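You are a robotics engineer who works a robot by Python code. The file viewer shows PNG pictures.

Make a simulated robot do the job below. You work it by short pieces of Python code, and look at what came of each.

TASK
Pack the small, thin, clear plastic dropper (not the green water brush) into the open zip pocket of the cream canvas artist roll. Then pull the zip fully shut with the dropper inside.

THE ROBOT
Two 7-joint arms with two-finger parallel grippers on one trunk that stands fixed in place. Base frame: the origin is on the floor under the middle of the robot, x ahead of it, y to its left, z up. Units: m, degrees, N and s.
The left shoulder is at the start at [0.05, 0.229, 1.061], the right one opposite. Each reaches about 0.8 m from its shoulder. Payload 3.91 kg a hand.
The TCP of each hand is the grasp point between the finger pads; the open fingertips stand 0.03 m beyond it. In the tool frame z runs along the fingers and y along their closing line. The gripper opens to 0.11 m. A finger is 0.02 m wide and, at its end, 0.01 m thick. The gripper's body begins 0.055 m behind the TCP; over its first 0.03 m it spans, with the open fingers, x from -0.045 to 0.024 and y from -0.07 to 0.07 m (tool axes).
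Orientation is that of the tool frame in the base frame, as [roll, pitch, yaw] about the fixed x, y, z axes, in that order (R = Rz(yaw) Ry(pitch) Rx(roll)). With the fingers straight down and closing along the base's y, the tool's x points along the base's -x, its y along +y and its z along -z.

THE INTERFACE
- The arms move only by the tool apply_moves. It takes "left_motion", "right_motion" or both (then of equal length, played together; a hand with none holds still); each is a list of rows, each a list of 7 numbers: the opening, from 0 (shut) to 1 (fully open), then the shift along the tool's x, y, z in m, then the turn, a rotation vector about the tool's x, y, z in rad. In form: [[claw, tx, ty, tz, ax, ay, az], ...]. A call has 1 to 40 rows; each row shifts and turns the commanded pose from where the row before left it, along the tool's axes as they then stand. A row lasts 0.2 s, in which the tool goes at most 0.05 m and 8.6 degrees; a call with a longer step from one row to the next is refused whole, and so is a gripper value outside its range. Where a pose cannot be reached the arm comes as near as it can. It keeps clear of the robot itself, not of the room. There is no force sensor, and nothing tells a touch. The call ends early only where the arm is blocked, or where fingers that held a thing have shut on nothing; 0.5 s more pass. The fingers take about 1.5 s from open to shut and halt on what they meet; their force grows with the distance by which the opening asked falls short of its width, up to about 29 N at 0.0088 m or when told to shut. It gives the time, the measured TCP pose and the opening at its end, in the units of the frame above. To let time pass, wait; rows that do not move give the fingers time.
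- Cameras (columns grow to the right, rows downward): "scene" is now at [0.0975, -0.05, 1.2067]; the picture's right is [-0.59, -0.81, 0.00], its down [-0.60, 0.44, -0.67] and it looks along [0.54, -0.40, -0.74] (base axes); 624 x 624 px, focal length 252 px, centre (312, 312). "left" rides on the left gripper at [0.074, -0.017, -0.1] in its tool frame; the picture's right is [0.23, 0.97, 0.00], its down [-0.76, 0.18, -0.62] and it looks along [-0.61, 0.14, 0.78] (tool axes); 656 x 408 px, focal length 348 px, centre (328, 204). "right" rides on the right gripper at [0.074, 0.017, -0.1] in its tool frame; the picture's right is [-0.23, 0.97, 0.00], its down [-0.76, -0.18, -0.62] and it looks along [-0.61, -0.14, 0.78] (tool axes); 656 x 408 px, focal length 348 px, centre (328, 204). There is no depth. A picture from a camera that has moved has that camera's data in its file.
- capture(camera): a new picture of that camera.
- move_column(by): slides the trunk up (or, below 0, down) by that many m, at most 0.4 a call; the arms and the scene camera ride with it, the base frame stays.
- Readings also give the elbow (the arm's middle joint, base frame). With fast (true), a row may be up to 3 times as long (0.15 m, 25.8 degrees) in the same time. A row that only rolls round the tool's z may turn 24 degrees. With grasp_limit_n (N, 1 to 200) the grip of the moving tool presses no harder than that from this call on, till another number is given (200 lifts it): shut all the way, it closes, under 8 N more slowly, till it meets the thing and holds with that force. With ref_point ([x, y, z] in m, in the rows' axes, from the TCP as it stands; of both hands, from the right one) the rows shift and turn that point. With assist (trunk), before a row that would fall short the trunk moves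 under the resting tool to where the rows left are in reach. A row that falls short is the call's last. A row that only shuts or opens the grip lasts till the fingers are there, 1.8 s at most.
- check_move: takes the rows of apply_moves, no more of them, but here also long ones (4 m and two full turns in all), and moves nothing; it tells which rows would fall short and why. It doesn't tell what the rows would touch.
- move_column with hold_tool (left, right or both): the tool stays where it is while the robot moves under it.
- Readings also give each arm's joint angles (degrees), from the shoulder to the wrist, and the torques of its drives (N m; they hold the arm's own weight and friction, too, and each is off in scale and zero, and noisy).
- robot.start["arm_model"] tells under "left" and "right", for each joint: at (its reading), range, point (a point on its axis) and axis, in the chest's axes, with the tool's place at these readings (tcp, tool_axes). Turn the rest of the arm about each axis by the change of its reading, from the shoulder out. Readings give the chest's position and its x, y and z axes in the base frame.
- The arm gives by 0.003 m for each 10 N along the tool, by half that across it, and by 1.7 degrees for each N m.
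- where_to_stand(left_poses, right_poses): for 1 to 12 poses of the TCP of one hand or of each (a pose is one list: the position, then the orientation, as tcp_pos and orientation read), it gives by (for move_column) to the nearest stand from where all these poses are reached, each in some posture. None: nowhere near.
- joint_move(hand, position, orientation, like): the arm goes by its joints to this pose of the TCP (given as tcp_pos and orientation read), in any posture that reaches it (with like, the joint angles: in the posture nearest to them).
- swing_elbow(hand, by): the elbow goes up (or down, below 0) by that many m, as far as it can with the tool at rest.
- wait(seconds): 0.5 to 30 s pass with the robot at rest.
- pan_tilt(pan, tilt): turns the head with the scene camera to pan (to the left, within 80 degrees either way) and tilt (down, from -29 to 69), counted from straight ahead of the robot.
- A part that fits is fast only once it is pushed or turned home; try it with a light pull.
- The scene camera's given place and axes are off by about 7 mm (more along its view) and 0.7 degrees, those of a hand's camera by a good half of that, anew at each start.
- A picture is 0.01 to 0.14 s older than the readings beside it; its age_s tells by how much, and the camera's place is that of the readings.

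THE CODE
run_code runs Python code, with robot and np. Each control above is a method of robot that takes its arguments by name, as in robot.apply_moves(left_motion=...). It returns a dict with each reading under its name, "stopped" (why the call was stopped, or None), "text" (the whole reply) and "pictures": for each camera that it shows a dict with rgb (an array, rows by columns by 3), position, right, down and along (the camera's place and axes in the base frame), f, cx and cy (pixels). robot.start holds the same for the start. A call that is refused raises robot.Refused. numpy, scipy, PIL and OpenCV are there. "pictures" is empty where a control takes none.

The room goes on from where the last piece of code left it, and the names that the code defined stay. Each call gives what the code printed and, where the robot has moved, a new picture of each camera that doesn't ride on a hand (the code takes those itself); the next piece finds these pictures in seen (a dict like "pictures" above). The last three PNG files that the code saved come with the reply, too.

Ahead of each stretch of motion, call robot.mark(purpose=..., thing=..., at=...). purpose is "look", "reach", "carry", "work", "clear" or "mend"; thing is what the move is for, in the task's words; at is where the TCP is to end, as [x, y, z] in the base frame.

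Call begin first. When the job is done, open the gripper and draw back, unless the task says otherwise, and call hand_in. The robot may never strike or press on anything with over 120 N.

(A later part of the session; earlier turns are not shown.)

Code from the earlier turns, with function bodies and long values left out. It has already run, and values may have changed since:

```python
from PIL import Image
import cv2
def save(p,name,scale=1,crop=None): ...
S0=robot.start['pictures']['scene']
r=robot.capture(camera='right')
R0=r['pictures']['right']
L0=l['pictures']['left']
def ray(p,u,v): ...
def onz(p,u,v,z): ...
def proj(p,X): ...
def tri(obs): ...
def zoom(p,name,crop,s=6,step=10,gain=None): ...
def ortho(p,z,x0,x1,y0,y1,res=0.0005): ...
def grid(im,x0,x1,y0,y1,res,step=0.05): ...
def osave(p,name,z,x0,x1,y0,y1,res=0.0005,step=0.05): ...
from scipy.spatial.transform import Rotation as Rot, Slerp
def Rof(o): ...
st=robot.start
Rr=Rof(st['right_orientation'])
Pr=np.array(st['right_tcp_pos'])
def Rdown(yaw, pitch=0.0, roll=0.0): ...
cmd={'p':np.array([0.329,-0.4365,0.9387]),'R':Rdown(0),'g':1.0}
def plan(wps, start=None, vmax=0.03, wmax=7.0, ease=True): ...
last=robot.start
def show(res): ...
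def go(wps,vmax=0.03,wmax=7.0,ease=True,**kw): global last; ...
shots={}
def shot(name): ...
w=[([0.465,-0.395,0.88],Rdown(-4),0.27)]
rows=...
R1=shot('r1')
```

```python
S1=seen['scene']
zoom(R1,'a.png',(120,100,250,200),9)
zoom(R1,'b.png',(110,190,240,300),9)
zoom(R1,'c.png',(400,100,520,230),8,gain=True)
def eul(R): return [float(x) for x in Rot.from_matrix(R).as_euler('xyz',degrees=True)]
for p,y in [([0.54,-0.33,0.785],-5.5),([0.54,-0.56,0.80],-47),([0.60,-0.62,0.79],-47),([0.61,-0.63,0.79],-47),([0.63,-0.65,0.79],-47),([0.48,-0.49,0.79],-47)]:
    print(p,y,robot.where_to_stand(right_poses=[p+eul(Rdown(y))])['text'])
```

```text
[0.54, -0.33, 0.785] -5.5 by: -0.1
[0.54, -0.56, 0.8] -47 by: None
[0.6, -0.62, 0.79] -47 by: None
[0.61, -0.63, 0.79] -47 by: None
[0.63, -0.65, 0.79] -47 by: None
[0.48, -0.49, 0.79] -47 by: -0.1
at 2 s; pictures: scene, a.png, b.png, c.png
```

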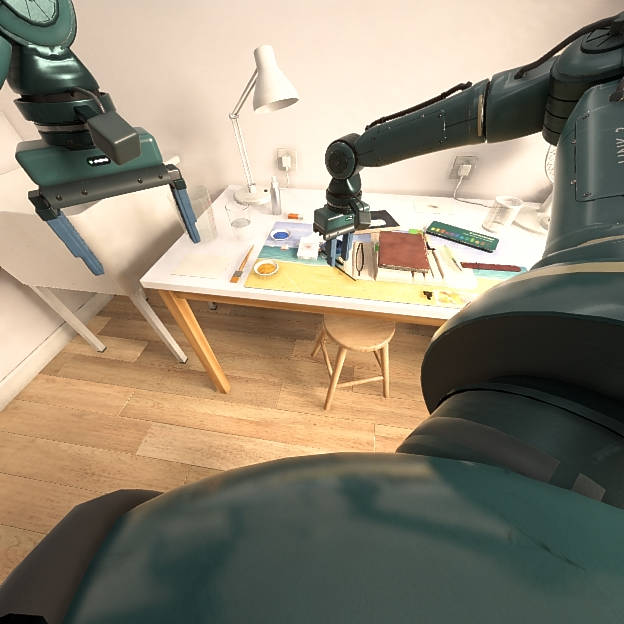

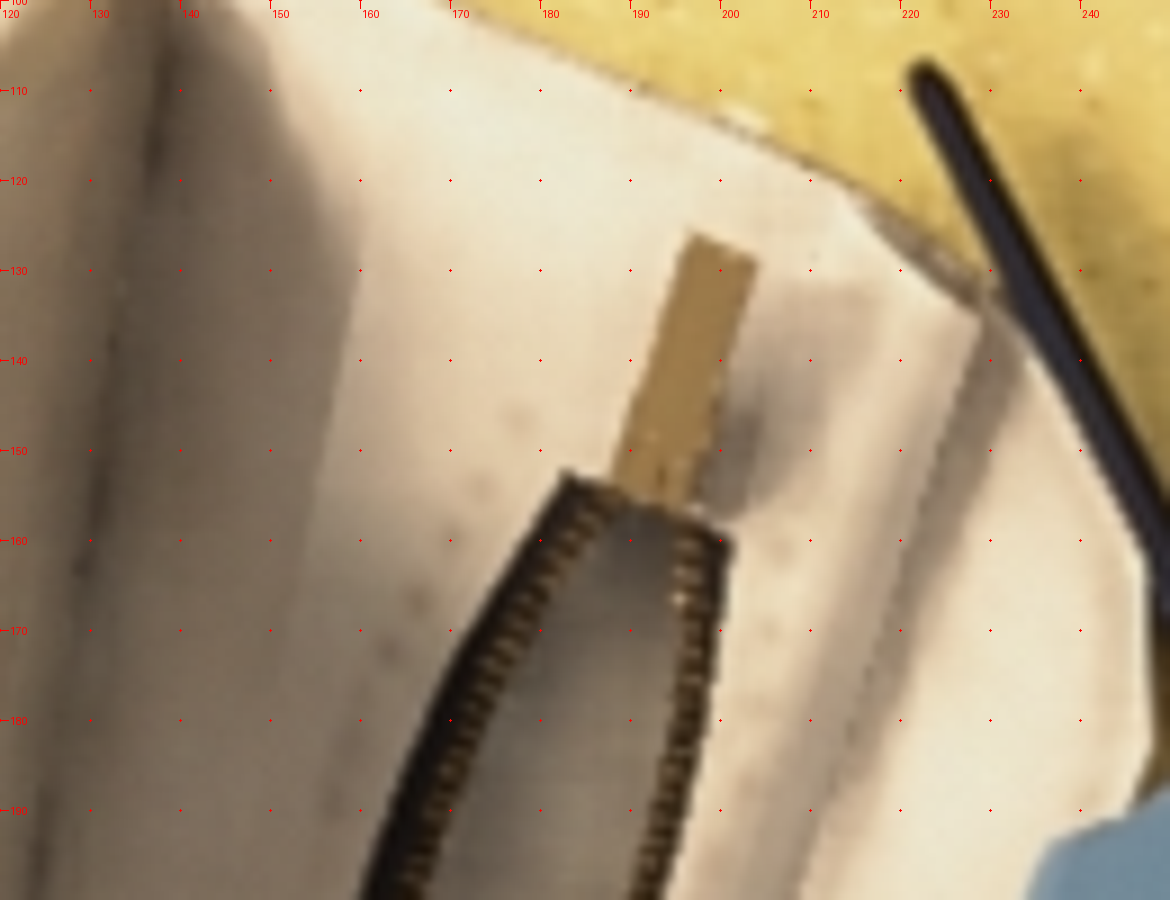

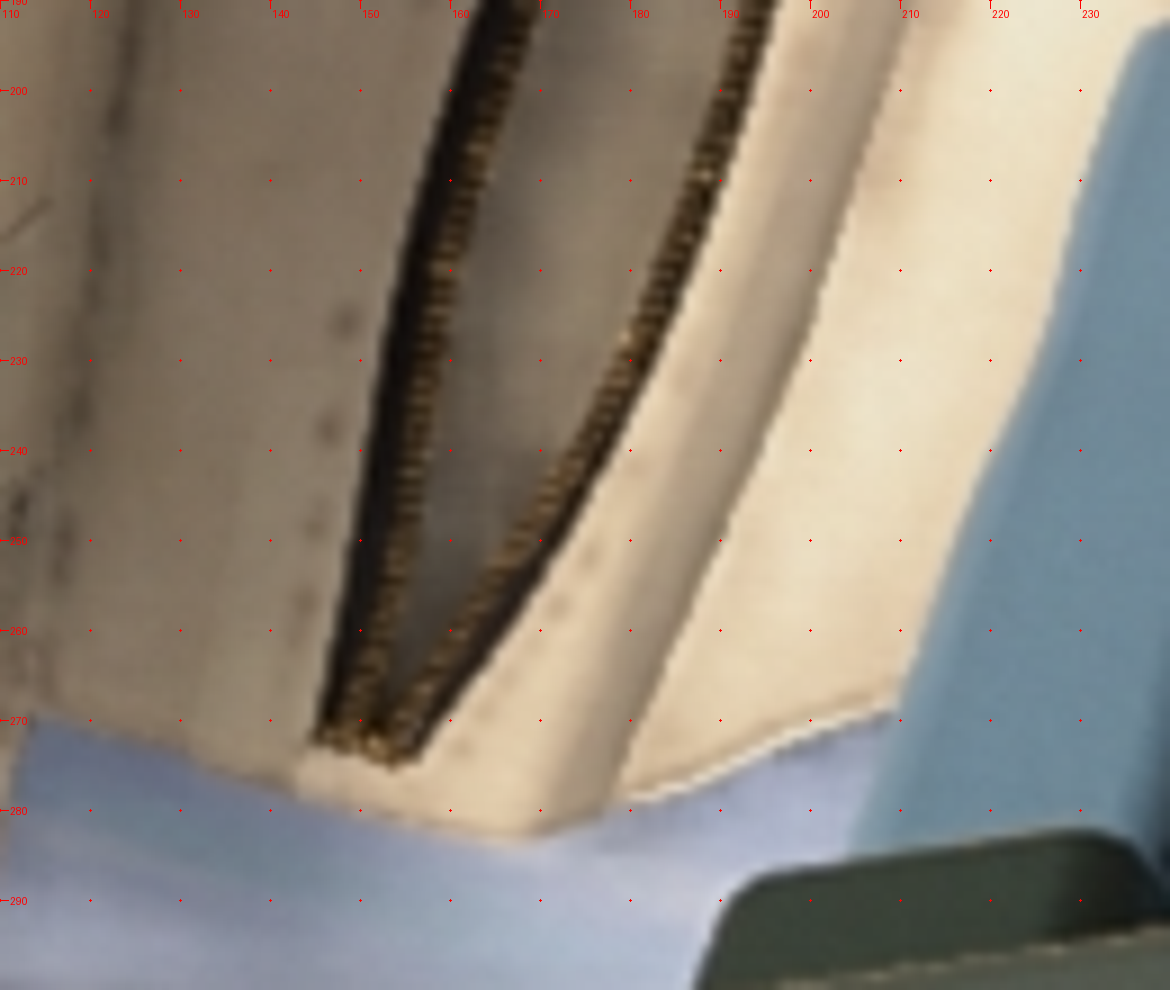

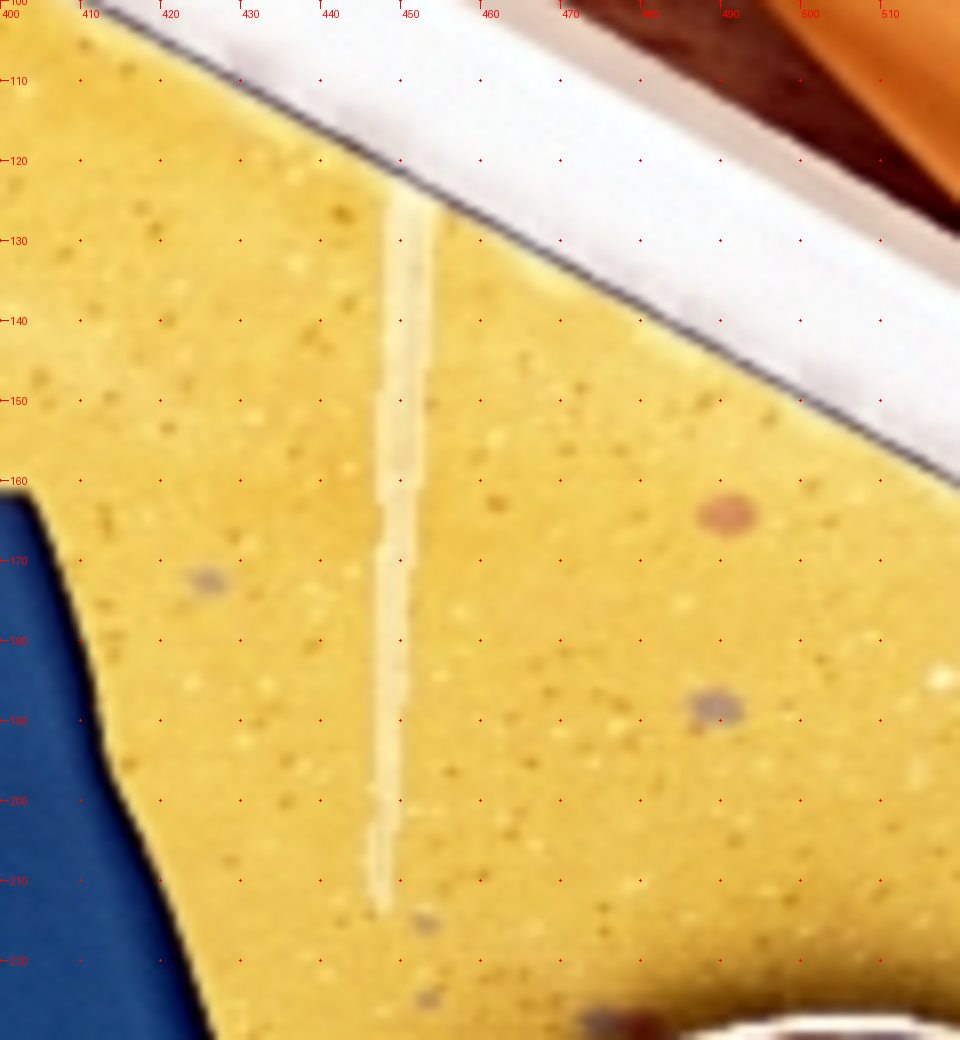

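```python
for k,p in shots.items():
    R=Rof(p['ori']); print(k,R.T@(p['position']-p['tcp']),R.T@p['right'],R.T@p['down'],R.T@p['along'])
    R=p['cR']; print('  cmd',R.T@(p['position']-p['cp']),R.T@p['right'],R.T@p['down'],R.T@p['along'])
R0=shots['r0']
for n,a,b in [('grey',(452.3,240.8),(426.2,172.7)),('red',(496.3,238.3),(491,164.4)),('grey2',(493.5,252.3),(489.5,188.6)),('brush',(328,198.5),(222.7,108)),('white',(408.5,244.3),(0,0)),
   ('tab tip L',(309.5,208.5),(196.7,125.6)),('tab tip R',(313,210.5),(204.3,129)),('tape L',(293,221.5),(182.6,152)),('tape R',(303.3,226.3),(201.3,159.8))]:
    if b[0]: print(n,tri([(R0,*a),(R1,*b)]))
zoom(R0,'a.png',(230,190,340,300),9)
zoom(R1,'b.png',(250,110,410,230),7)
osave(R1,'c.png',0.755,0.35,0.7,-0.75,-0.2,0.0005)
```

```text
r0 [ 0.07477337  0.0181     -0.09926965] [-2.28900349e-01  9.73500000e-01  4.93727811e-07] [-0.76011063 -0.1787     -0.62482759] [-0.60816357 -0.143       0.78073974]
  cmd [ 0.0743  0.0178 -0.0999] [-2.289e-01  9.735e-01  4.000e-04] [-0.7612 -0.1787 -0.6235] [-0.6068 -0.143   0.7818]
r1 [ 0.07371136  0.01693626 -0.1008994 ] [-2.27869530e-01  9.73684236e-01  5.97105101e-04] [-0.76234928 -0.17814471 -0.62218227] [-0.60575859 -0.14221911  0.78281141]
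  cmd [ 0.07347296  0.01711648 -0.1012    ] [-0.22956631  0.97328461 -0.0015    ] [-0.76094877 -0.18055873 -0.6232    ] [-0.60687761 -0.14191205  0.782     ]
grey (array([ 0.55738936, -0.34477764,  0.75653938]), [array([ 0.6, -0.3]), array([-0.7,  0.5])])
red (array([ 0.56257384, -0.29752913,  0.75871606]), [array([ 0.5, -0.1]), array([-0.7,  0.3])])
grey2 (array([ 0.58671796, -0.29867146,  0.75746856]), [array([ 0.5, -0.1]), array([-0.7,  0.3])])
brush (array([ 0.4619806 , -0.46717143,  0.76209223]), [array([ 0.4, -0.4]), array([-0.5,  0.7])])
tab tip L (array([ 0.46629135, -0.48739231,  0.76717096]), [array([ 0.3, -0.4]), array([-0.4,  0.7])])
tab tip R (array([ 0.4706986 , -0.48483089,  0.76559805]), [array([ 0.4, -0.6]), array([-0.6,  1. ])])
tape L (array([ 0.48306655, -0.51023023,  0.76253789]), [array([ 0.3, -0.4]), array([-0.4,  0.7])])
tape R (array([ 0.4938508 , -0.50204287,  0.76046391]), [array([ 0.3, -0.5]), array([-0.4,  0.7])])
at 2 s; pictures: a.png, b.png, c.png
```

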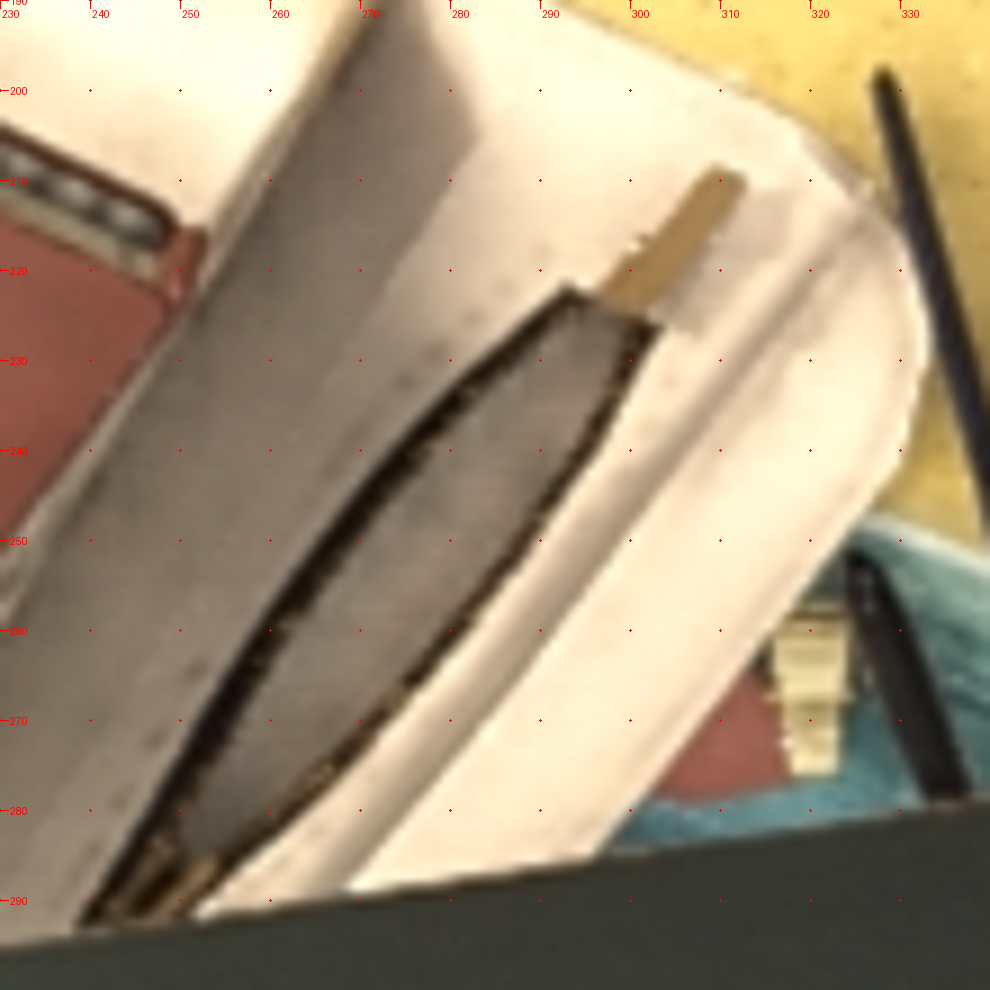

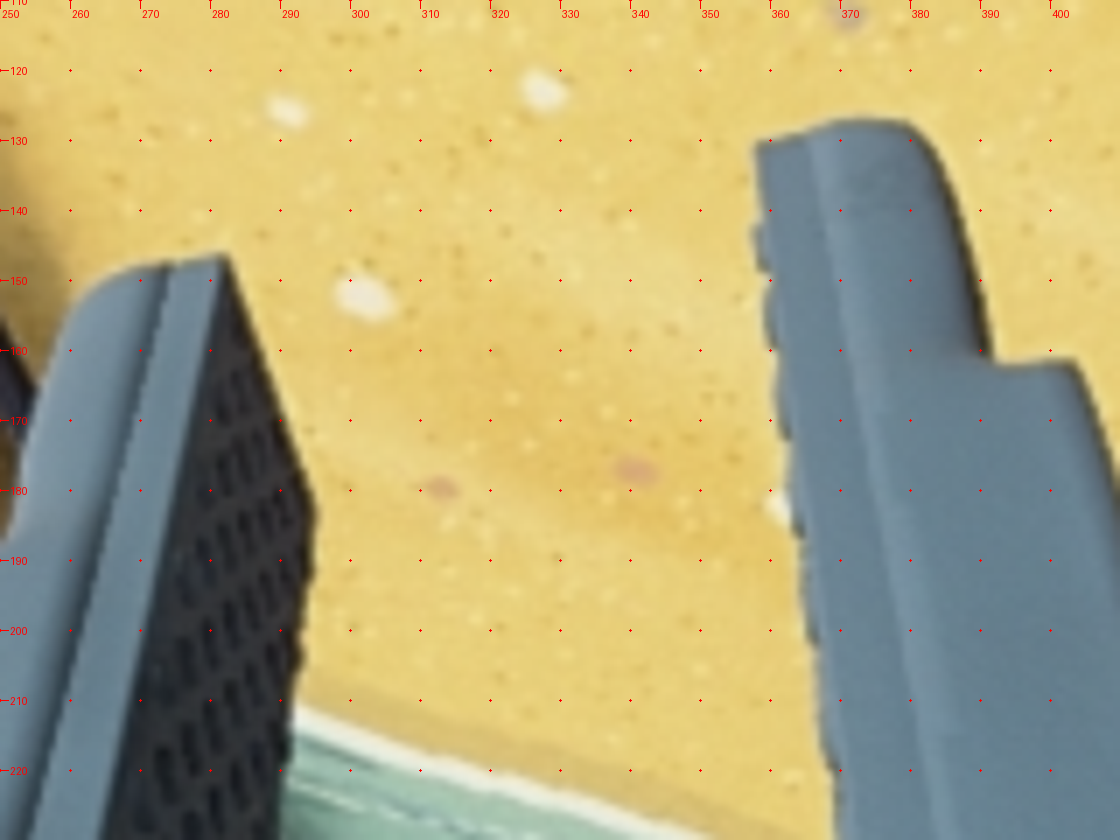

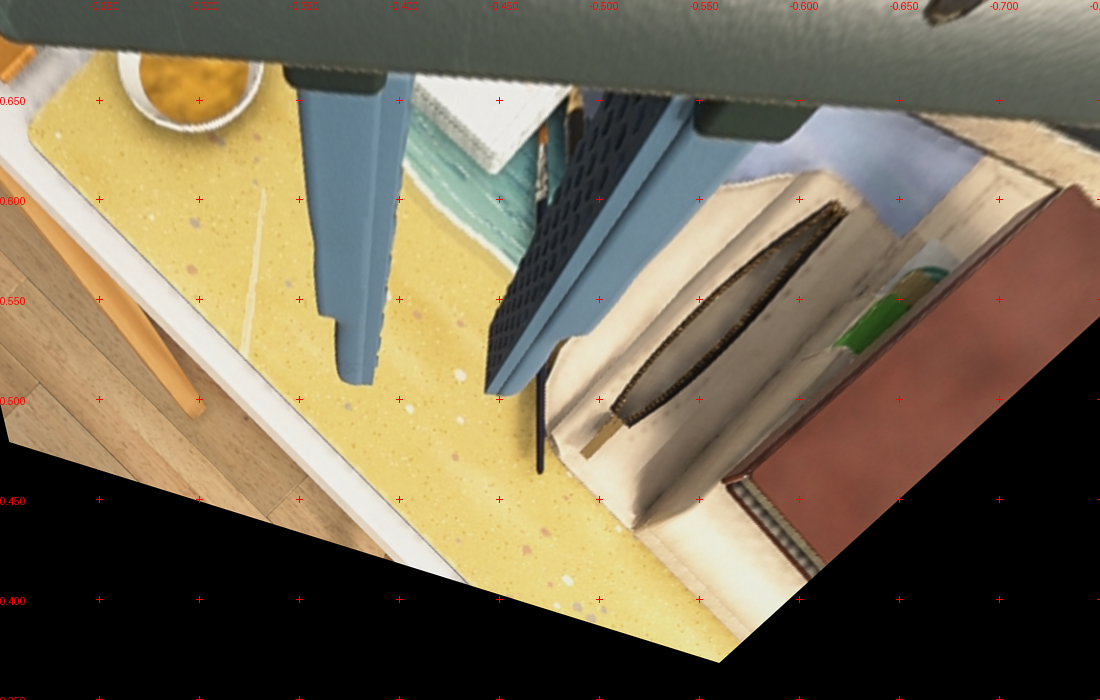

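```python
from scipy.optimize import least_squares
# nominal mount
al=np.array([-0.6068,-0.1428,0.7819]);al/=np.linalg.norm(al)
ri=np.array([-0.229,0.9734,0]);ri-=al*(ri@al);ri/=np.linalg.norm(ri);dn=np.cross(al,ri)
Rm0=np.stack([ri,dn,al],1); tm0=np.array([0.0742,0.0174,-0.1])
print(Rm0.T)
def toolpose(p):
    Rc=np.stack([p['right'],p['down'],p['along']],1); R1_=Rot.from_matrix(Rc@Rm0.T)
    R=Rot.concatenate([R1_,Rot.from_matrix(Rof(p['ori']))]).mean().as_matrix()
    t=(p['position']-R1_.as_matrix()@tm0+p['tcp'])/2
    return t,R
def yellow(im):
    h=cv2.cvtColor(cv2.medianBlur(im,21),cv2.COLOR_RGB2HSV)
    return (h[...,0]>19)&(h[...,0]<32)&(h[...,1]>85)&(h[...,2]>120)
def matches(ka,kb,z=0.756,res=0.0005,box=(0.36,0.66,-0.58,-0.22),cams=None):
    A=(cams or shots)[ka];B=(cams or shots)[kb]
    a=ortho(A,z,*box,res);b=ortho(B,z,*box,res)
    ma,mb=yellow(a),yellow(b)
    f=lambda im:(cv2.GaussianBlur(im.astype(np.float32),(0,0),1.5)-cv2.GaussianBlur(im.astype(np.float32),(0,0),8))
    fa,fb=f(a),f(b);out=[];h=20;s=14
    for i in range(h+s,a.shape[0]-h-s,24):
        for j in range(h+s,a.shape[1]-h-s,24):
            if not(ma[i-h-6:i+h+7,j-h-6:j+h+7].all() and mb[i-h-8:i+h+9,j-h-8:j+h+9].all()):continue
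            c=cv2.matchTemplate(fb[i-h-s:i+h+s+1,j-h-s:j+h+s+1],fa[i-h:i+h+1,j-h:j+h+1],cv2.TM_CCOEFF_NORMED)
            y,x=np.unravel_index(c.argmax(),c.shape)
            if c.max()<0.7 or min(y,x)==0 or max(y,x)==2*s:continue
            dy=y-s+0.5*(c[y-1,x]-c[y+1,x])/(c[y-1,x]-2*c[y,x]+c[y+1,x]);dx=x-s+0.5*(c[y,x-1]-c[y,x+1])/(c[y,x-1]-2*c[y,x]+c[y,x+1])
            Pa=[box[1]-i*res,box[3]-j*res,z];Pb=[box[1]-(i+dy)*res,box[3]-(j+dx)*res,z]
            out.append((ka,proj(A,Pa),kb,proj(B,Pb)))
    return out
fing=[((0.01,-0.055),(193.5,165)),((-0.01,-0.055),(212.5,199.5)),((0.01,0.055),(459.3,109.3)),((-0.01,0.055),(459.3,151.5)),
      ((0.01,-0.0151),(282.2,146)),((-0.01,-0.0151),(295,182.5)),((0.01,0.0151),(357.8,130.2))]
def mk(t,R,tm,Rm,src=None):
    Rc=R@Rm
    d=dict(position=t+R@tm,right=Rc[:,0],down=Rc[:,1],along=Rc[:,2],f=347.7,cx=328.,cy=204.,t=t,R=R)
    if src is not None:d['rgb']=src['rgb']
    return d
def ba(keys,M,pts=()):
    base={k:toolpose(shots[k]) for k in keys}
    def unpack(x):
        tm=tm0+x[:3];Rm=Rm0@Rot.from_rotvec(x[3:6]).as_matrix()
        return tm,Rm,{k:mk(base[k][0]+x[10+6*i:13+6*i],base[k][1]@Rot.from_rotvec(x[13+6*i:16+6*i]).as_matrix(),tm,Rm,shots[k]) for i,k in enumerate(keys)}
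    groups={}
    for ka,a,kb,b in M: groups.setdefault((ka,kb),[]).append(np.r_[a,b])
    groups={k:np.array(v) for k,v in groups.items()}
    def res(x,parts=False):
        tm,Rm,C=unpack(x);z=0.756+x[6];r1=[]
        for (ka,kb),v in groups.items():
            A=C[ka];d=A['along']+np.outer((v[:,0]-328)/347.7,A['right'])+np.outer((v[:,1]-204)/347.7,A['down'])
            X=A['position']+d*((z-A['position'][2])/d[:,2])[:,None]
            r1.append(((proj(C[kb],X)-v[:,2:])/0.4).ravel())
        r1=np.concatenate(r1)
        T=mk(np.zeros(3),np.eye(3),tm,Rm)
        r2=np.concatenate([(proj(T,[a+np.sign(a)*x[7],b+np.sign(b)*x[8],0.03+x[9]])-uv)/0.5 for (a,b),uv in fing])
        r3=np.r_[x[:3]/0.003,x[3:6]/0.006,x[7]/0.0007,x[8]/0.0005,x[9]/0.0005,(x[10:].reshape(-1,6)/[.0003,.0003,.0003,.001,.001,.001]).ravel()]
        r4=[]
        for ob in pts:
            X,_=tri([(C[k],u,v) for k,u,v in ob]); r4+=[(proj(C[k],X)-[u,v])/0.7 for k,u,v in ob]
        r4=np.concatenate(r4) if r4 else np.zeros(0)
        return (r1,r2,r3,r4) if parts else np.r_[r1,r2,r3,r4]
    s=least_squares(res,np.zeros(10+6*len(keys)),x_scale=0.001,loss='soft_l1',f_scale=2)
    cov=np.linalg.inv(s.jac.T@s.jac);sd=np.sqrt(np.diag(cov))
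    r=res(s.x,True)
    print('mount dt mm',np.round(s.x[:3]*1e3,2),np.round(sd[:3]*1e3,2),'rot',np.round(np.degrees(s.x[3:6]),2),'z',round(0.756+s.x[6],4),'+-',round(sd[6],4),'finger',np.round(s.x[7:10]*1e3,2))
    print('rms',[round(float(np.sqrt(np.mean(q**2))),2) for q in r if len(q)],len(M))
    return (*unpack(s.x),0.756+s.x[6])
M=matches('r0','r1')
tm,Rm,C,zmat=ba(['r0','r1'],M)
for n,a,b in [('tab tip L',(309.3,208.3),(196.7,125.6)),('tab tip R',(313.3,210.3),(204.3,129)),('tape L',(293,221.5),(182.6,152)),('tape R',(303.6,226.3),(201.3,159.8))]:
    print(n,tri([(C['r0'],*a),(C['r1'],*b)]))
for uv in [(451.5,124),(450,160),(447.5,214)]: print(onz(C['r1'],*uv,zmat+0.002))
```

```text
[[-2.29032785e-01  9.73418708e-01  3.46558884e-05]
 [-7.61134094e-01 -1.79062777e-01 -6.23387048e-01]
 [-6.06810410e-01 -1.42802450e-01  7.81913414e-01]]
mount dt mm [-0.37  1.03  1.79] [0.44 0.44 0.75] rot [ 0.36  0.18 -0.2 ] z 0.7519 +- 0.0011 finger [-0.46  0.75 -0.05]
rms [0.45, 0.52, 0.56] 48
tab tip L (array([ 0.46610453, -0.48577669,  0.76311539]), [array([-0.,  0.]), array([ 0., -0.])])
tab tip R (array([ 0.47014761, -0.4826363 ,  0.7622774 ]), [array([ 0., -0.]), array([-0. ,  0.1])])
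tape L (array([ 0.48271358, -0.5082023 ,  0.75908022]), [array([-0.,  0.]), array([ 0., -0.])])
tape R (array([ 0.49316734, -0.49955793,  0.75747706]), [array([-0.,  0.]), array([ 0., -0.])])
[ 0.52040879 -0.32001014  0.7538923 ]
[ 0.54979741 -0.32349632  0.7538923 ]
[ 0.60302366 -0.3300195   0.7538923 ]
at 2 s; pictures: none, as the robot has not moved
```

```python
AM=robot.start['arm_model']['right']
def fk(q,chest=(0.0008,0.0004,1.0614)):
    R=np.eye(3);t=np.zeros(3);pts=[]
    for i in range(7):
        a=np.array(AM['axis'][i]);a=a/np.linalg.norm(a);p=np.array(AM['point'][i])
        pts.append(R@p+t+chest)
        Ri=Rot.from_rotvec(a*np.radians(q[i]-AM['at'][i])).as_matrix()
        t=t+R@(p-Ri@p);R=R@Ri
    return R@np.array(AM['tcp'])+t+chest,R@np.array(AM['tool_axes']).T,pts
t,R,pts=fk(last['right_joint angles']);print(t,eul(R),np.round(pts,3))
for q4 in (2,10,20,30,40,50,60):
    q=list(last['right_joint angles']);q[3]=q4;_,_,pp=fk(q);print(q4,np.linalg.norm(pp[5]-pp[1]))
print(Rdown(0,-20))
for tilt in (0,10,15,20,25,30,35,40):
    out=[]
    for tip,y in [([0.55,-0.327,0.757],-6),([0.535,-0.555,0.765],-47),([0.475,-0.495,0.765],-47),([0.58,-0.605,0.765],-47)]:
        R=Rdown(y,-tilt);p=np.array(tip)-0.03*R[:,2]
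        w=p-0.19*R[:,2]-[0.05,-0.229,1.0614]
        out.append((robot.where_to_stand(right_poses=[[float(v) for v in p]+eul(R)])['text'],round(float(np.linalg.norm(w)),3),round(float(np.linalg.norm(w[:2])),3)))
    print(tilt,out)
```

```text
[ 0.46565574 -0.39503973  0.87979713] [179.89042684222525, 0.006039402706425782, 175.83516741474958] [[ 0.051 -0.164  1.061]
 [ 0.051 -0.229  1.061]
 [ 0.089 -0.304  1.099]
 [ 0.197 -0.476  1.179]
 [ 0.29  -0.461  1.149]
 [ 0.466 -0.395  1.07 ]
 [ 0.466 -0.395  1.015]]
2 0.6107073459601294
10 0.6112634748182574
20 0.6077729708943648
30 0.5996581946426619
40 0.5869809559953988
50 0.5698378228404094
60 0.5483593943384873
[[-0.93969262  0.          0.34202014]
 [ 0.          1.          0.        ]
 [-0.34202014  0.         -0.93969262]]
0 [('by: -0.1', 0.516, 0.51), ('by: None', 0.589, 0.584), ('by: -0.1', 0.507, 0.501), ('by: None', 0.654, 0.65)]
10 [('by: 0.0', 0.48, 0.471), ('by: -0.1', 0.553, 0.547), ('by: 0.0', 0.471, 0.465), ('by: None', 0.618, 0.612)]
15 [('by: 0.0', 0.462, 0.453), ('by: -0.1', 0.536, 0.529), ('by: 0.0', 0.454, 0.447), ('by: None', 0.6, 0.594)]
20 [('by: 0.0', 0.445, 0.435), ('by: -0.1', 0.519, 0.511), ('by: 0.0', 0.438, 0.429), ('by: -0.1', 0.583, 0.576)]
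25 [('by: 0.0', 0.43, 0.417), ('by: -0.1', 0.504, 0.494), ('by: 0.0', 0.424, 0.412), ('by: -0.1', 0.567, 0.559)]
30 [('by: 0.0', 0.416, 0.4), ('by: 0.0', 0.489, 0.478), ('by: 0.0', 0.41, 0.396), ('by: -0.1', 0.553, 0.543)]
35 [('by: 0.0', 0.404, 0.384), ('by: 0.0', 0.477, 0.462), ('by: 0.0', 0.398, 0.381), ('by: -0.1', 0.54, 0.527)]
40 [('by: 0.0', 0.393, 0.369), ('by: 0.0', 0.466, 0.448), ('by: 0.0', 0.388, 0.367), ('by: -0.1', 0.528, 0.512)]
at 2 s; pictures: scene
```

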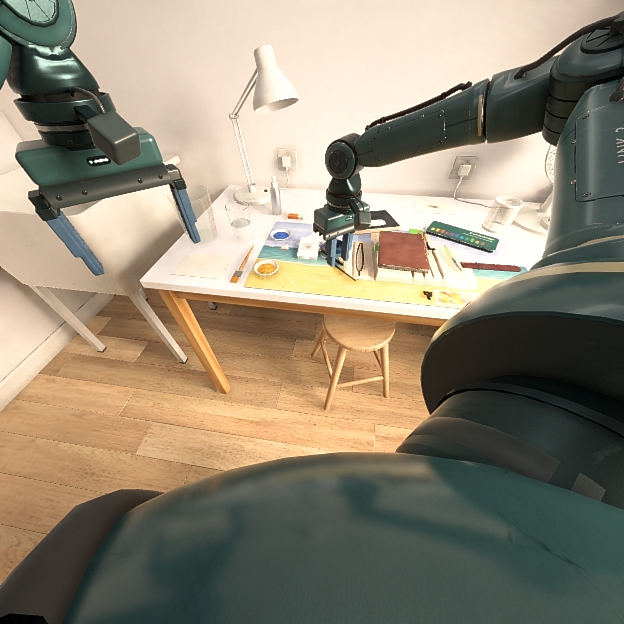

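```python
def tipwp(tip,yaw,tilt,g,roll=0.):
    R=Rdown(yaw,-tilt,roll); return (np.array(tip,float)-0.03*R[:,2],R,g)
def chk(wps,vmax=0.048,wmax=8.4):
    rows,_=plan(wps,vmax=vmax,wmax=wmax,ease=False); return len(rows),robot.check_move(right_motion=rows)['text']
pre=[tipwp([0.54,-0.3225,0.785],-7,6,.27),tipwp([0.54,-0.3225,0.753],-7,6,.27),tipwp([0.535,-0.33,0.81],-7,6,.27)]
for t in (0,3,6):
    w=pre+[tipwp([0.52,-0.54,0.80],-47,t,.27),tipwp([0.525,-0.545,0.762],-47,t,.27)]
    print(t,chk(w))
for t in (15,20,25,30):
    w2=w+[tipwp([0.50,-0.52,0.80],-47,t,.27),tipwp([0.478,-0.495,0.762],-47,t,.27),tipwp([0.585,-0.61,0.762],-47,t,.27)]
    print(t,chk(w2))
save(S1,'a.png',4,(215,180,545,320))
zoom(R1,'b.png',(430,90,480,140),18,gain=True)
a=R1['rgb'][85:135,430:490].astype(float)
Image.fromarray(np.clip((a-a[5:15,20:30].mean((0,1)))*10+128,0,255).astype(np.uint8)).resize((960,800),Image.BICUBIC).save('c.png')
```

```text
0 (11, 'right hand would fall short: row 11 (row 11: joint 1, 5 at its end (1 is at the shoulder); short by 0.021 m and 0.0 degrees; another posture of the arm reaches the last pose; with assist the robot looks for a place from which the rows are in reach)')
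3 (10, 'right hand would fall short: row 10 (row 10: joint 1, 5 at its end (1 is at the shoulder); short by 0.007 m and 0.0 degrees; another posture of the arm reaches the last pose; with assist the robot looks for a place from which the rows are in reach)')
6 (10, 'every row is in reach')
15 (16, 'right hand would fall short: row 15, 16 (row 15: joint 1 at its end (1 is at the shoulder); short by 0.007 m and 0.0 degrees; another posture of the arm reaches the last pose; with assist the robot looks for a place from which the rows are in reach)')
20 (16, 'right hand would fall short: row 16 (row 16: joint 1 at its end (1 is at the shoulder); short by 0.042 m and 0.0 degrees; another posture of the arm reaches the last pose; with assist the robot looks for a place from which the rows are in reach)')
25 (17, 'right hand would fall short: row 17 (row 17: joint 1 at its end (1 is at the shoulder); short by 0.031 m and 0.0 degrees; another posture of the arm reaches the last pose; with assist the robot looks for a place from which the rows are in reach)')
30 (18, 'right hand would fall short: row 18 (row 18: joint 1 at its end (1 is at the shoulder); short by 0.02 m and 0.0 degrees; another posture of the arm reaches the last pose; with assist the robot looks for a place from which the rows are in reach)')
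at 2 s; pictures: scene, a.png, b.png, c.png
```

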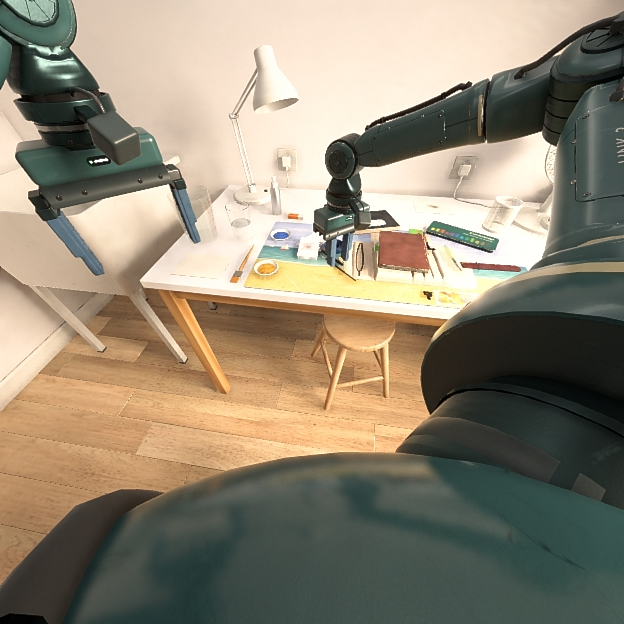

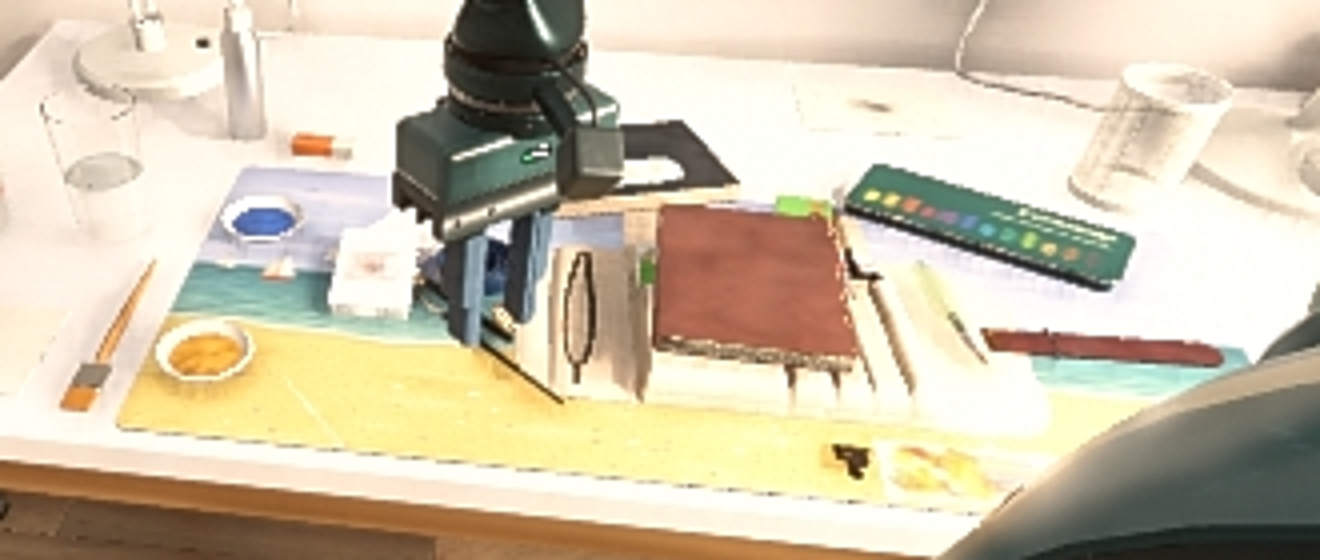

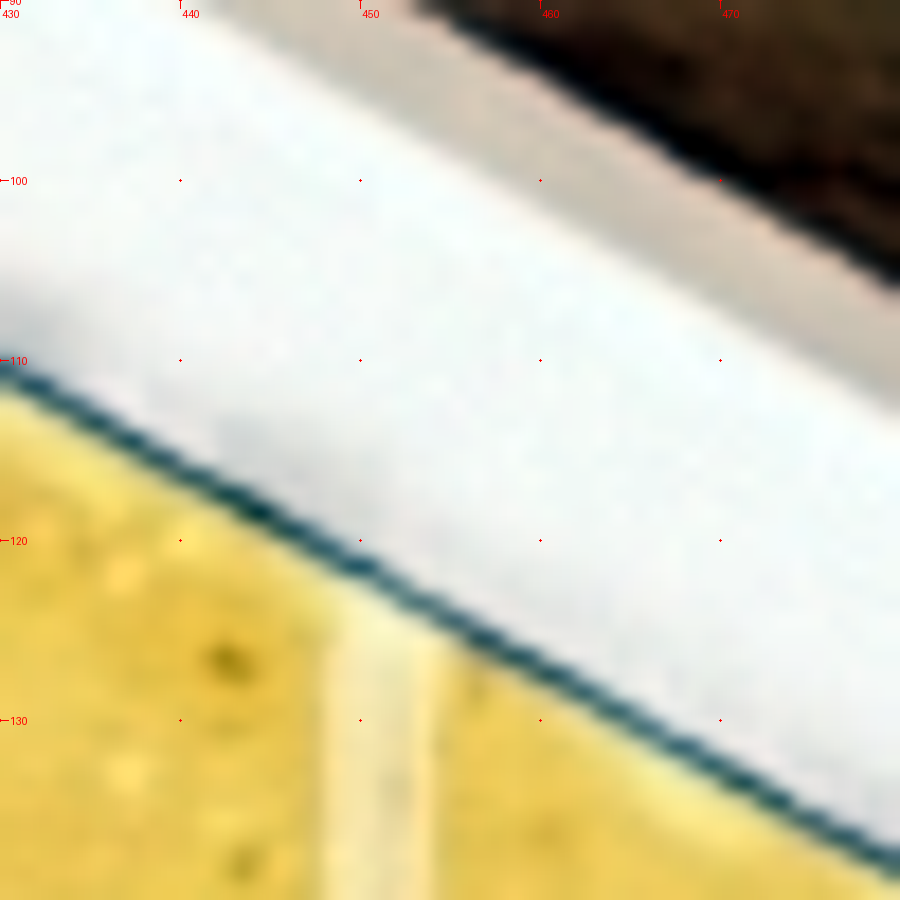

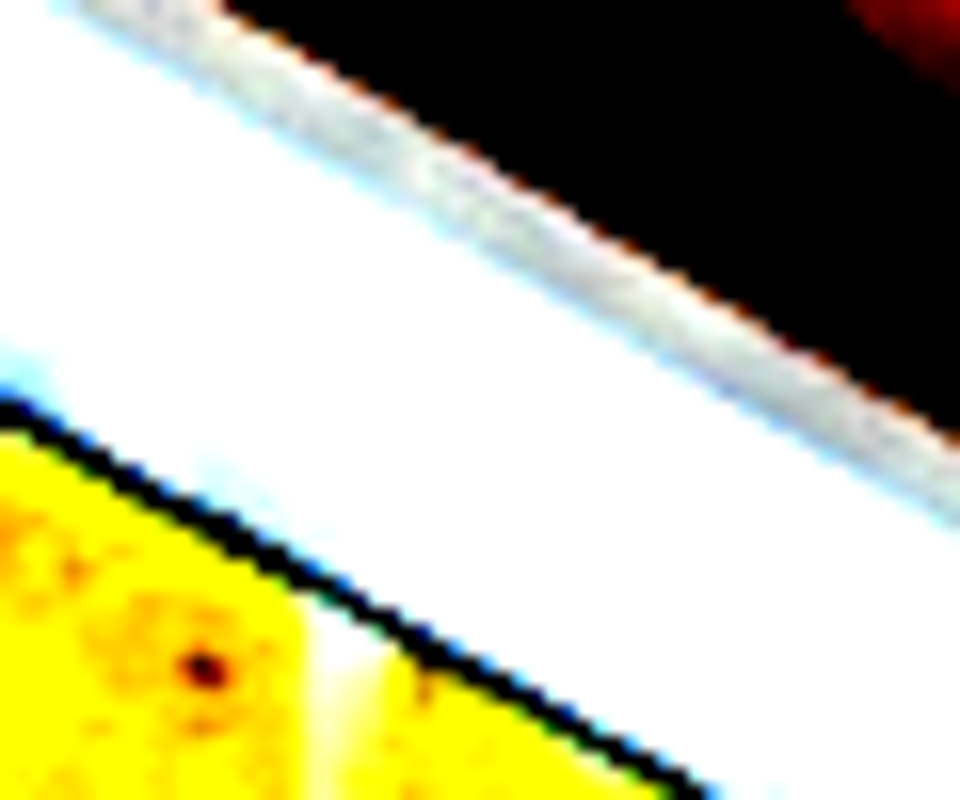

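```python
from scipy.optimize import minimize
rng=np.array(AM['range'])
def best(p,R,dz,q0):
    ch=(0.0008,0.0004,1.0614+dz)
    def eq(x):
        t,Rr,_=fk(x[:7]*50,ch); return np.r_[(t-p)*5,Rot.from_matrix(Rr.T@R).as_rotvec()]
    s=minimize(lambda x:-x[7],np.r_[q0,0]/50,constraints=[{'type':'eq','fun':eq},{'type':'ineq','fun':lambda x:np.r_[x[:7]-rng[:,0]/50-x[7],rng[:,1]/50-x[:7]-x[7]]}],method='SLSQP',options={'maxiter':60})
    return np.round(s.x*50).astype(int),s.success
for dz in (0,-0.1,-0.15,-0.2,-0.25):
    print('dz',dz)
    for w in [tipwp([0.54,-0.3225,0.753],-7,6,.27),tipwp([0.525,-0.545,0.762],-47,0,.27),tipwp([0.478,-0.495,0.762],-47,20,.27),tipwp([0.585,-0.61,0.762],-47,20,.27),tipwp([0.585,-0.61,0.762],-47,25,.27)]:
        print('  ',best(w[0],w[1],dz,np.array(last['right_joint angles'])))
```

```text
dz 0
   (array([-64, 145,  27,  83, 121, -44,  33,   2]), True)
   (array([-72, 143,   0,  47, 167, -59,  18,  -6]), True)
   (array([-48, 129,   6,  95,  92, -37,  81,  18]), True)
   (array([-78, 144,   0,  38, 165, -43,  20, -12]), True)
   (array([-74, 144,   0,  48, 154, -33,  28,  -8]), True)
dz -0.1
   (array([-57, 138,  39,  85, 115, -62,  35,   9]), True)
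   (array([-58, 139,   8,  50, 151, -70,  25,   8]), True)
   (array([-35, 116,  19,  98,  90, -62,  72,  31]), True)
   (array([-64, 143,   0,  43, 155, -51,  23,   2]), True)
   (array([-59, 140,   5,  52, 139, -44,  33,   7]), True)
dz -0.15
   (array([-54, 135,  46,  84, 113, -71,  35,  12]), True)
   (array([-55, 136,  18,  48, 139, -79,  29,  11]), True)
   (array([-33, 114,  27,  97,  90, -72,  69,  33]), True)
   (array([-59, 140,  10,  41, 142, -59,  26,   7]), True)
   (array([-55, 136,  16,  51, 126, -53,  36,  11]), True)
dz -0.2
   (array([-53, 134,  53,  82, 112, -80,  34,  13]), True)
   (array([-54, 135,  29,  43, 131, -88,  30,  12]), True)
   (array([-32, 113,  35,  94,  91, -81,  65,  34]), True)
   (array([-58, 139,  21,  36, 132, -68,  27,   8]), True)
   (array([-53, 134,  25,  48, 118, -63,  36,  13]), True)
dz -0.25
   (array([-54, 135,  61,  77, 111, -89,  33,  12]), True)
   (array([-55, 136,  40,  34, 123, -98,  28,  11]), True)
   (array([-27, 117,  34,  90,  96, -85,  62,  30]), True)
   (array([-59, 140,  31,  26, 126, -78,  23,   7]), True)
   (array([-53, 134,  36,  41, 112, -72,  33,  13]), True)
at 2 s; pictures: none, as the robot has not moved
```

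```python
robot.mark(purpose='reach',thing='clear plastic dropper',at=[0.538,-0.322,0.783])
res=robot.move_column(by=-0.17,hold_tool='right'); last=res; show(res); print(res['left_tcp_pos'])
for t in (0,6):
    w=pre+[tipwp([0.52,-0.54,0.80],-47,t,.27),tipwp([0.525,-0.545,0.762],-47,t,.27)]
    print(t,chk(w))
for t in (15,20,25,30):
    w2=w+[tipwp([0.50,-0.52,0.80],-47,t,.27),tipwp([0.478,-0.495,0.762],-47,t,.27),tipwp([0.585,-0.61,0.762],-47,t,.27)]
    print(t,chk(w2))
```

```text
t 4.9 stopped None pos [0.466, -0.3959, 0.8818] ori [179.9, 0.2, 175.9] open 0.0304
  cmd [ 0.465 -0.395  0.88 ] [180.   0. 176.] q [-31.1, 129.9, 33.8, 83.4, 123.6, -89.8, 19.6] tau [9.86, 6.25, 5.65, -2.4, -0.11, -0.1, 0.15] chest [0.0005, -0.0013, 0.8917]
[0.4625, -0.0496, 0.8731]
0 (11, 'every row is in reach')
6 (10, 'every row is in reach')
15 (16, 'right hand would fall short: row 16 (row 16: joint 1 at its end (1 is at the shoulder); short by 0.005 m and 0.0 degrees; another posture of the arm reaches the last pose; with assist the robot looks for a place from which the rows are in reach)')
20 (16, 'every row is in reach')
25 (17, 'every row is in reach')
30 (18, 'every row is in reach')
at 5 s; pictures: scene
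```

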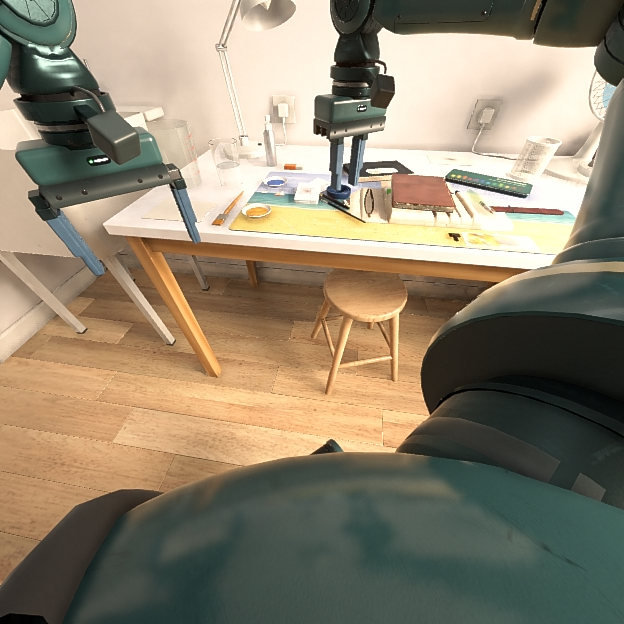

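```python
shot('r1b'); print(toolpose(shots['r1b'])[0],toolpose(shots['r1'])[0])
cmd['p']=cmd['p']+np.array([0.0006,-0.0008,0.0012])
go([tipwp([0.535,-0.326,0.795],-6.9,5,.22),tipwp([0.54,-0.3223,0.777],-6.9,5,.22)])
R2=shot('r2'); save(R2,'r2.png',2)
M=matches('r0','r1')+matches('r1','r1b')+matches('r1','r2',z=0.754)+matches('r0','r2',z=0.754)
tm,Rm,C,zmat=ba(['r0','r1','r1b','r2'],M)
for k in C: print(k,np.round(C[k]['t'],4),np.round(eul(C[k]['R']),2))
```

```text
[ 0.46641943 -0.3960591   0.88212005] [ 0.46555978 -0.39500964  0.88079229]
t 6.6 stopped None pos [0.5394, -0.3205, 0.8038] ori [179.9, 4.9, 172.9] open 0.0241
  cmd [ 0.5374 -0.322   0.8069] [180.    5.  173.1] q [-48.6, 139.5, 41.0, 80.6, 121.1, -74.4, 30.9] tau [13.42, 2.41, 5.49, -2.57, -0.09, -0.09, 0.07] chest [0.0005, -0.0013, 0.8913]
mount dt mm [-0.22  1.57  1.82] [0.35 0.22 0.73] rot [ 0.25 -0.   -0.14] z 0.7519 +- 0.0008 finger [-0.45  0.77 -0.12]
rms [0.66, 0.55, 0.74] 185
r0 [ 0.3291 -0.4363  0.9388] [-1.7999e+02 -4.0000e-02 -1.7999e+02]
r1 [ 0.4662 -0.3957  0.881 ] [1.7993e+02 8.0000e-02 1.7591e+02]
r1b [ 0.4663 -0.3959  0.882 ] [179.9    0.19 175.92]
r2 [ 0.5392 -0.3208  0.8042] [179.94   4.89 172.95]
at 7 s; pictures: scene, r2.png
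```

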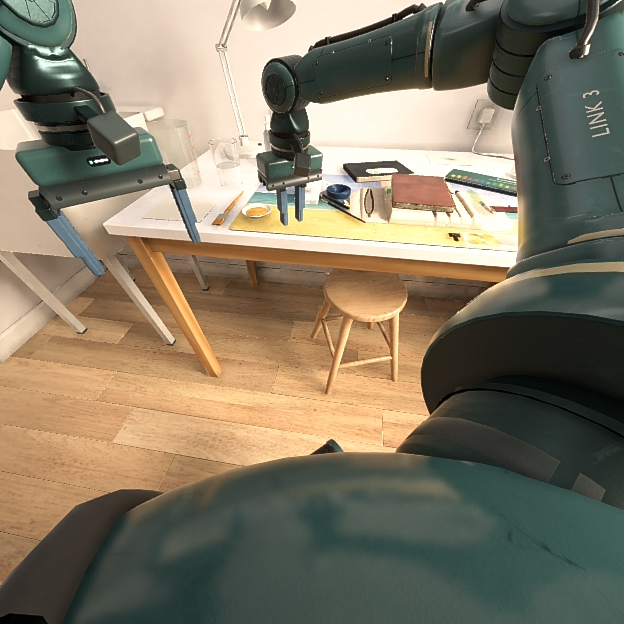

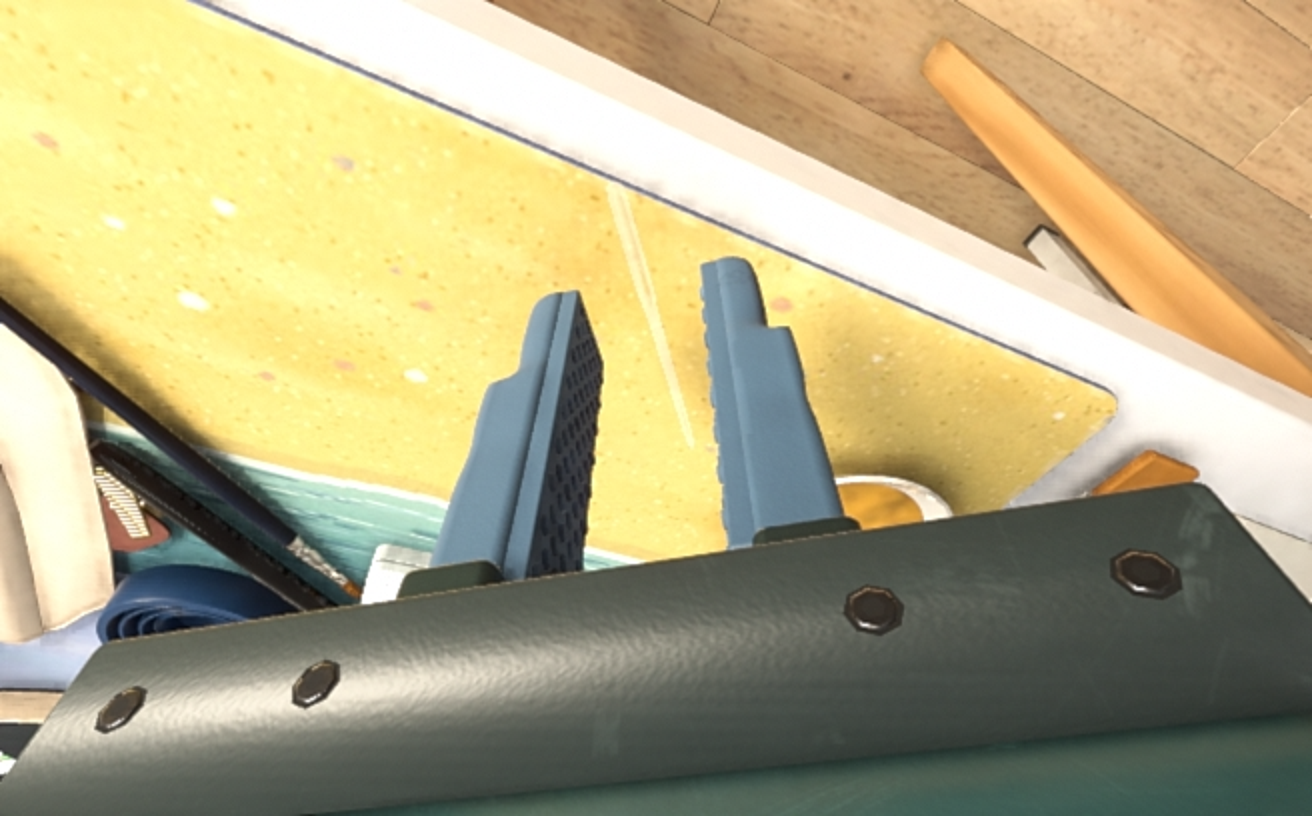

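```python
zoom(R2,'a.png',(270,70,390,240),6,gain=False)
osave(C['r2'],'b.png',zmat+0.002,0.49,0.63,-0.39,-0.26,0.00015,0.01)
osave(C['r1'],'c.png',zmat+0.002,0.49,0.63,-0.39,-0.26,0.00015,0.01)
for k in ('r0','r1','r2'):
    im=ortho(C[k],zmat+0.002,0.52,0.61,-0.34,-0.31,0.0001).astype(float)[...,2]
    o=[]
    for x in np.arange(0.526,0.592,0.008):
        i=int((0.61-x)/0.0001);pr=im[i-15:i+15].mean(0);pr=pr-np.median(pr);m=pr>pr.max()/2;ys=-0.31-np.arange(len(pr))*0.0001
        o.append((round(x,3),round(ys[m].mean(),4),round(m.sum()*0.1,1)))
    print(k,np.array(o).T)
```

```text
r0 [[ 0.526   0.534   0.542   0.55    0.558   0.566   0.574   0.582   0.59  ]
 [-0.3155 -0.3226 -0.3237 -0.3245 -0.3256 -0.3268 -0.3277 -0.3285 -0.3295]
 [ 5.2     4.1     3.8     3.9     3.5     3.3     3.7     2.9     3.    ]]
r1 [[ 0.526   0.534   0.542   0.55    0.558   0.566   0.574   0.582   0.59  ]
 [-0.3151 -0.3208 -0.3237 -0.3244 -0.3254 -0.3266 -0.3272 -0.3283 -0.3289]
 [ 6.2     4.9     4.3     4.5     3.7     3.1     3.3     2.6     2.6   ]]
r2 [[ 0.526   0.534   0.542   0.55    0.558   0.566   0.574   0.582   0.59  ]
 [-0.3145 -0.3226 -0.3234 -0.3218 -0.3238 -0.3255 -0.3197 -0.3209 -0.321 ]
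 [ 3.9     4.2     4.2     4.9     3.4     3.      6.      4.5     5.5   ]]
at 7 s; pictures: a.png, b.png, c.png
```

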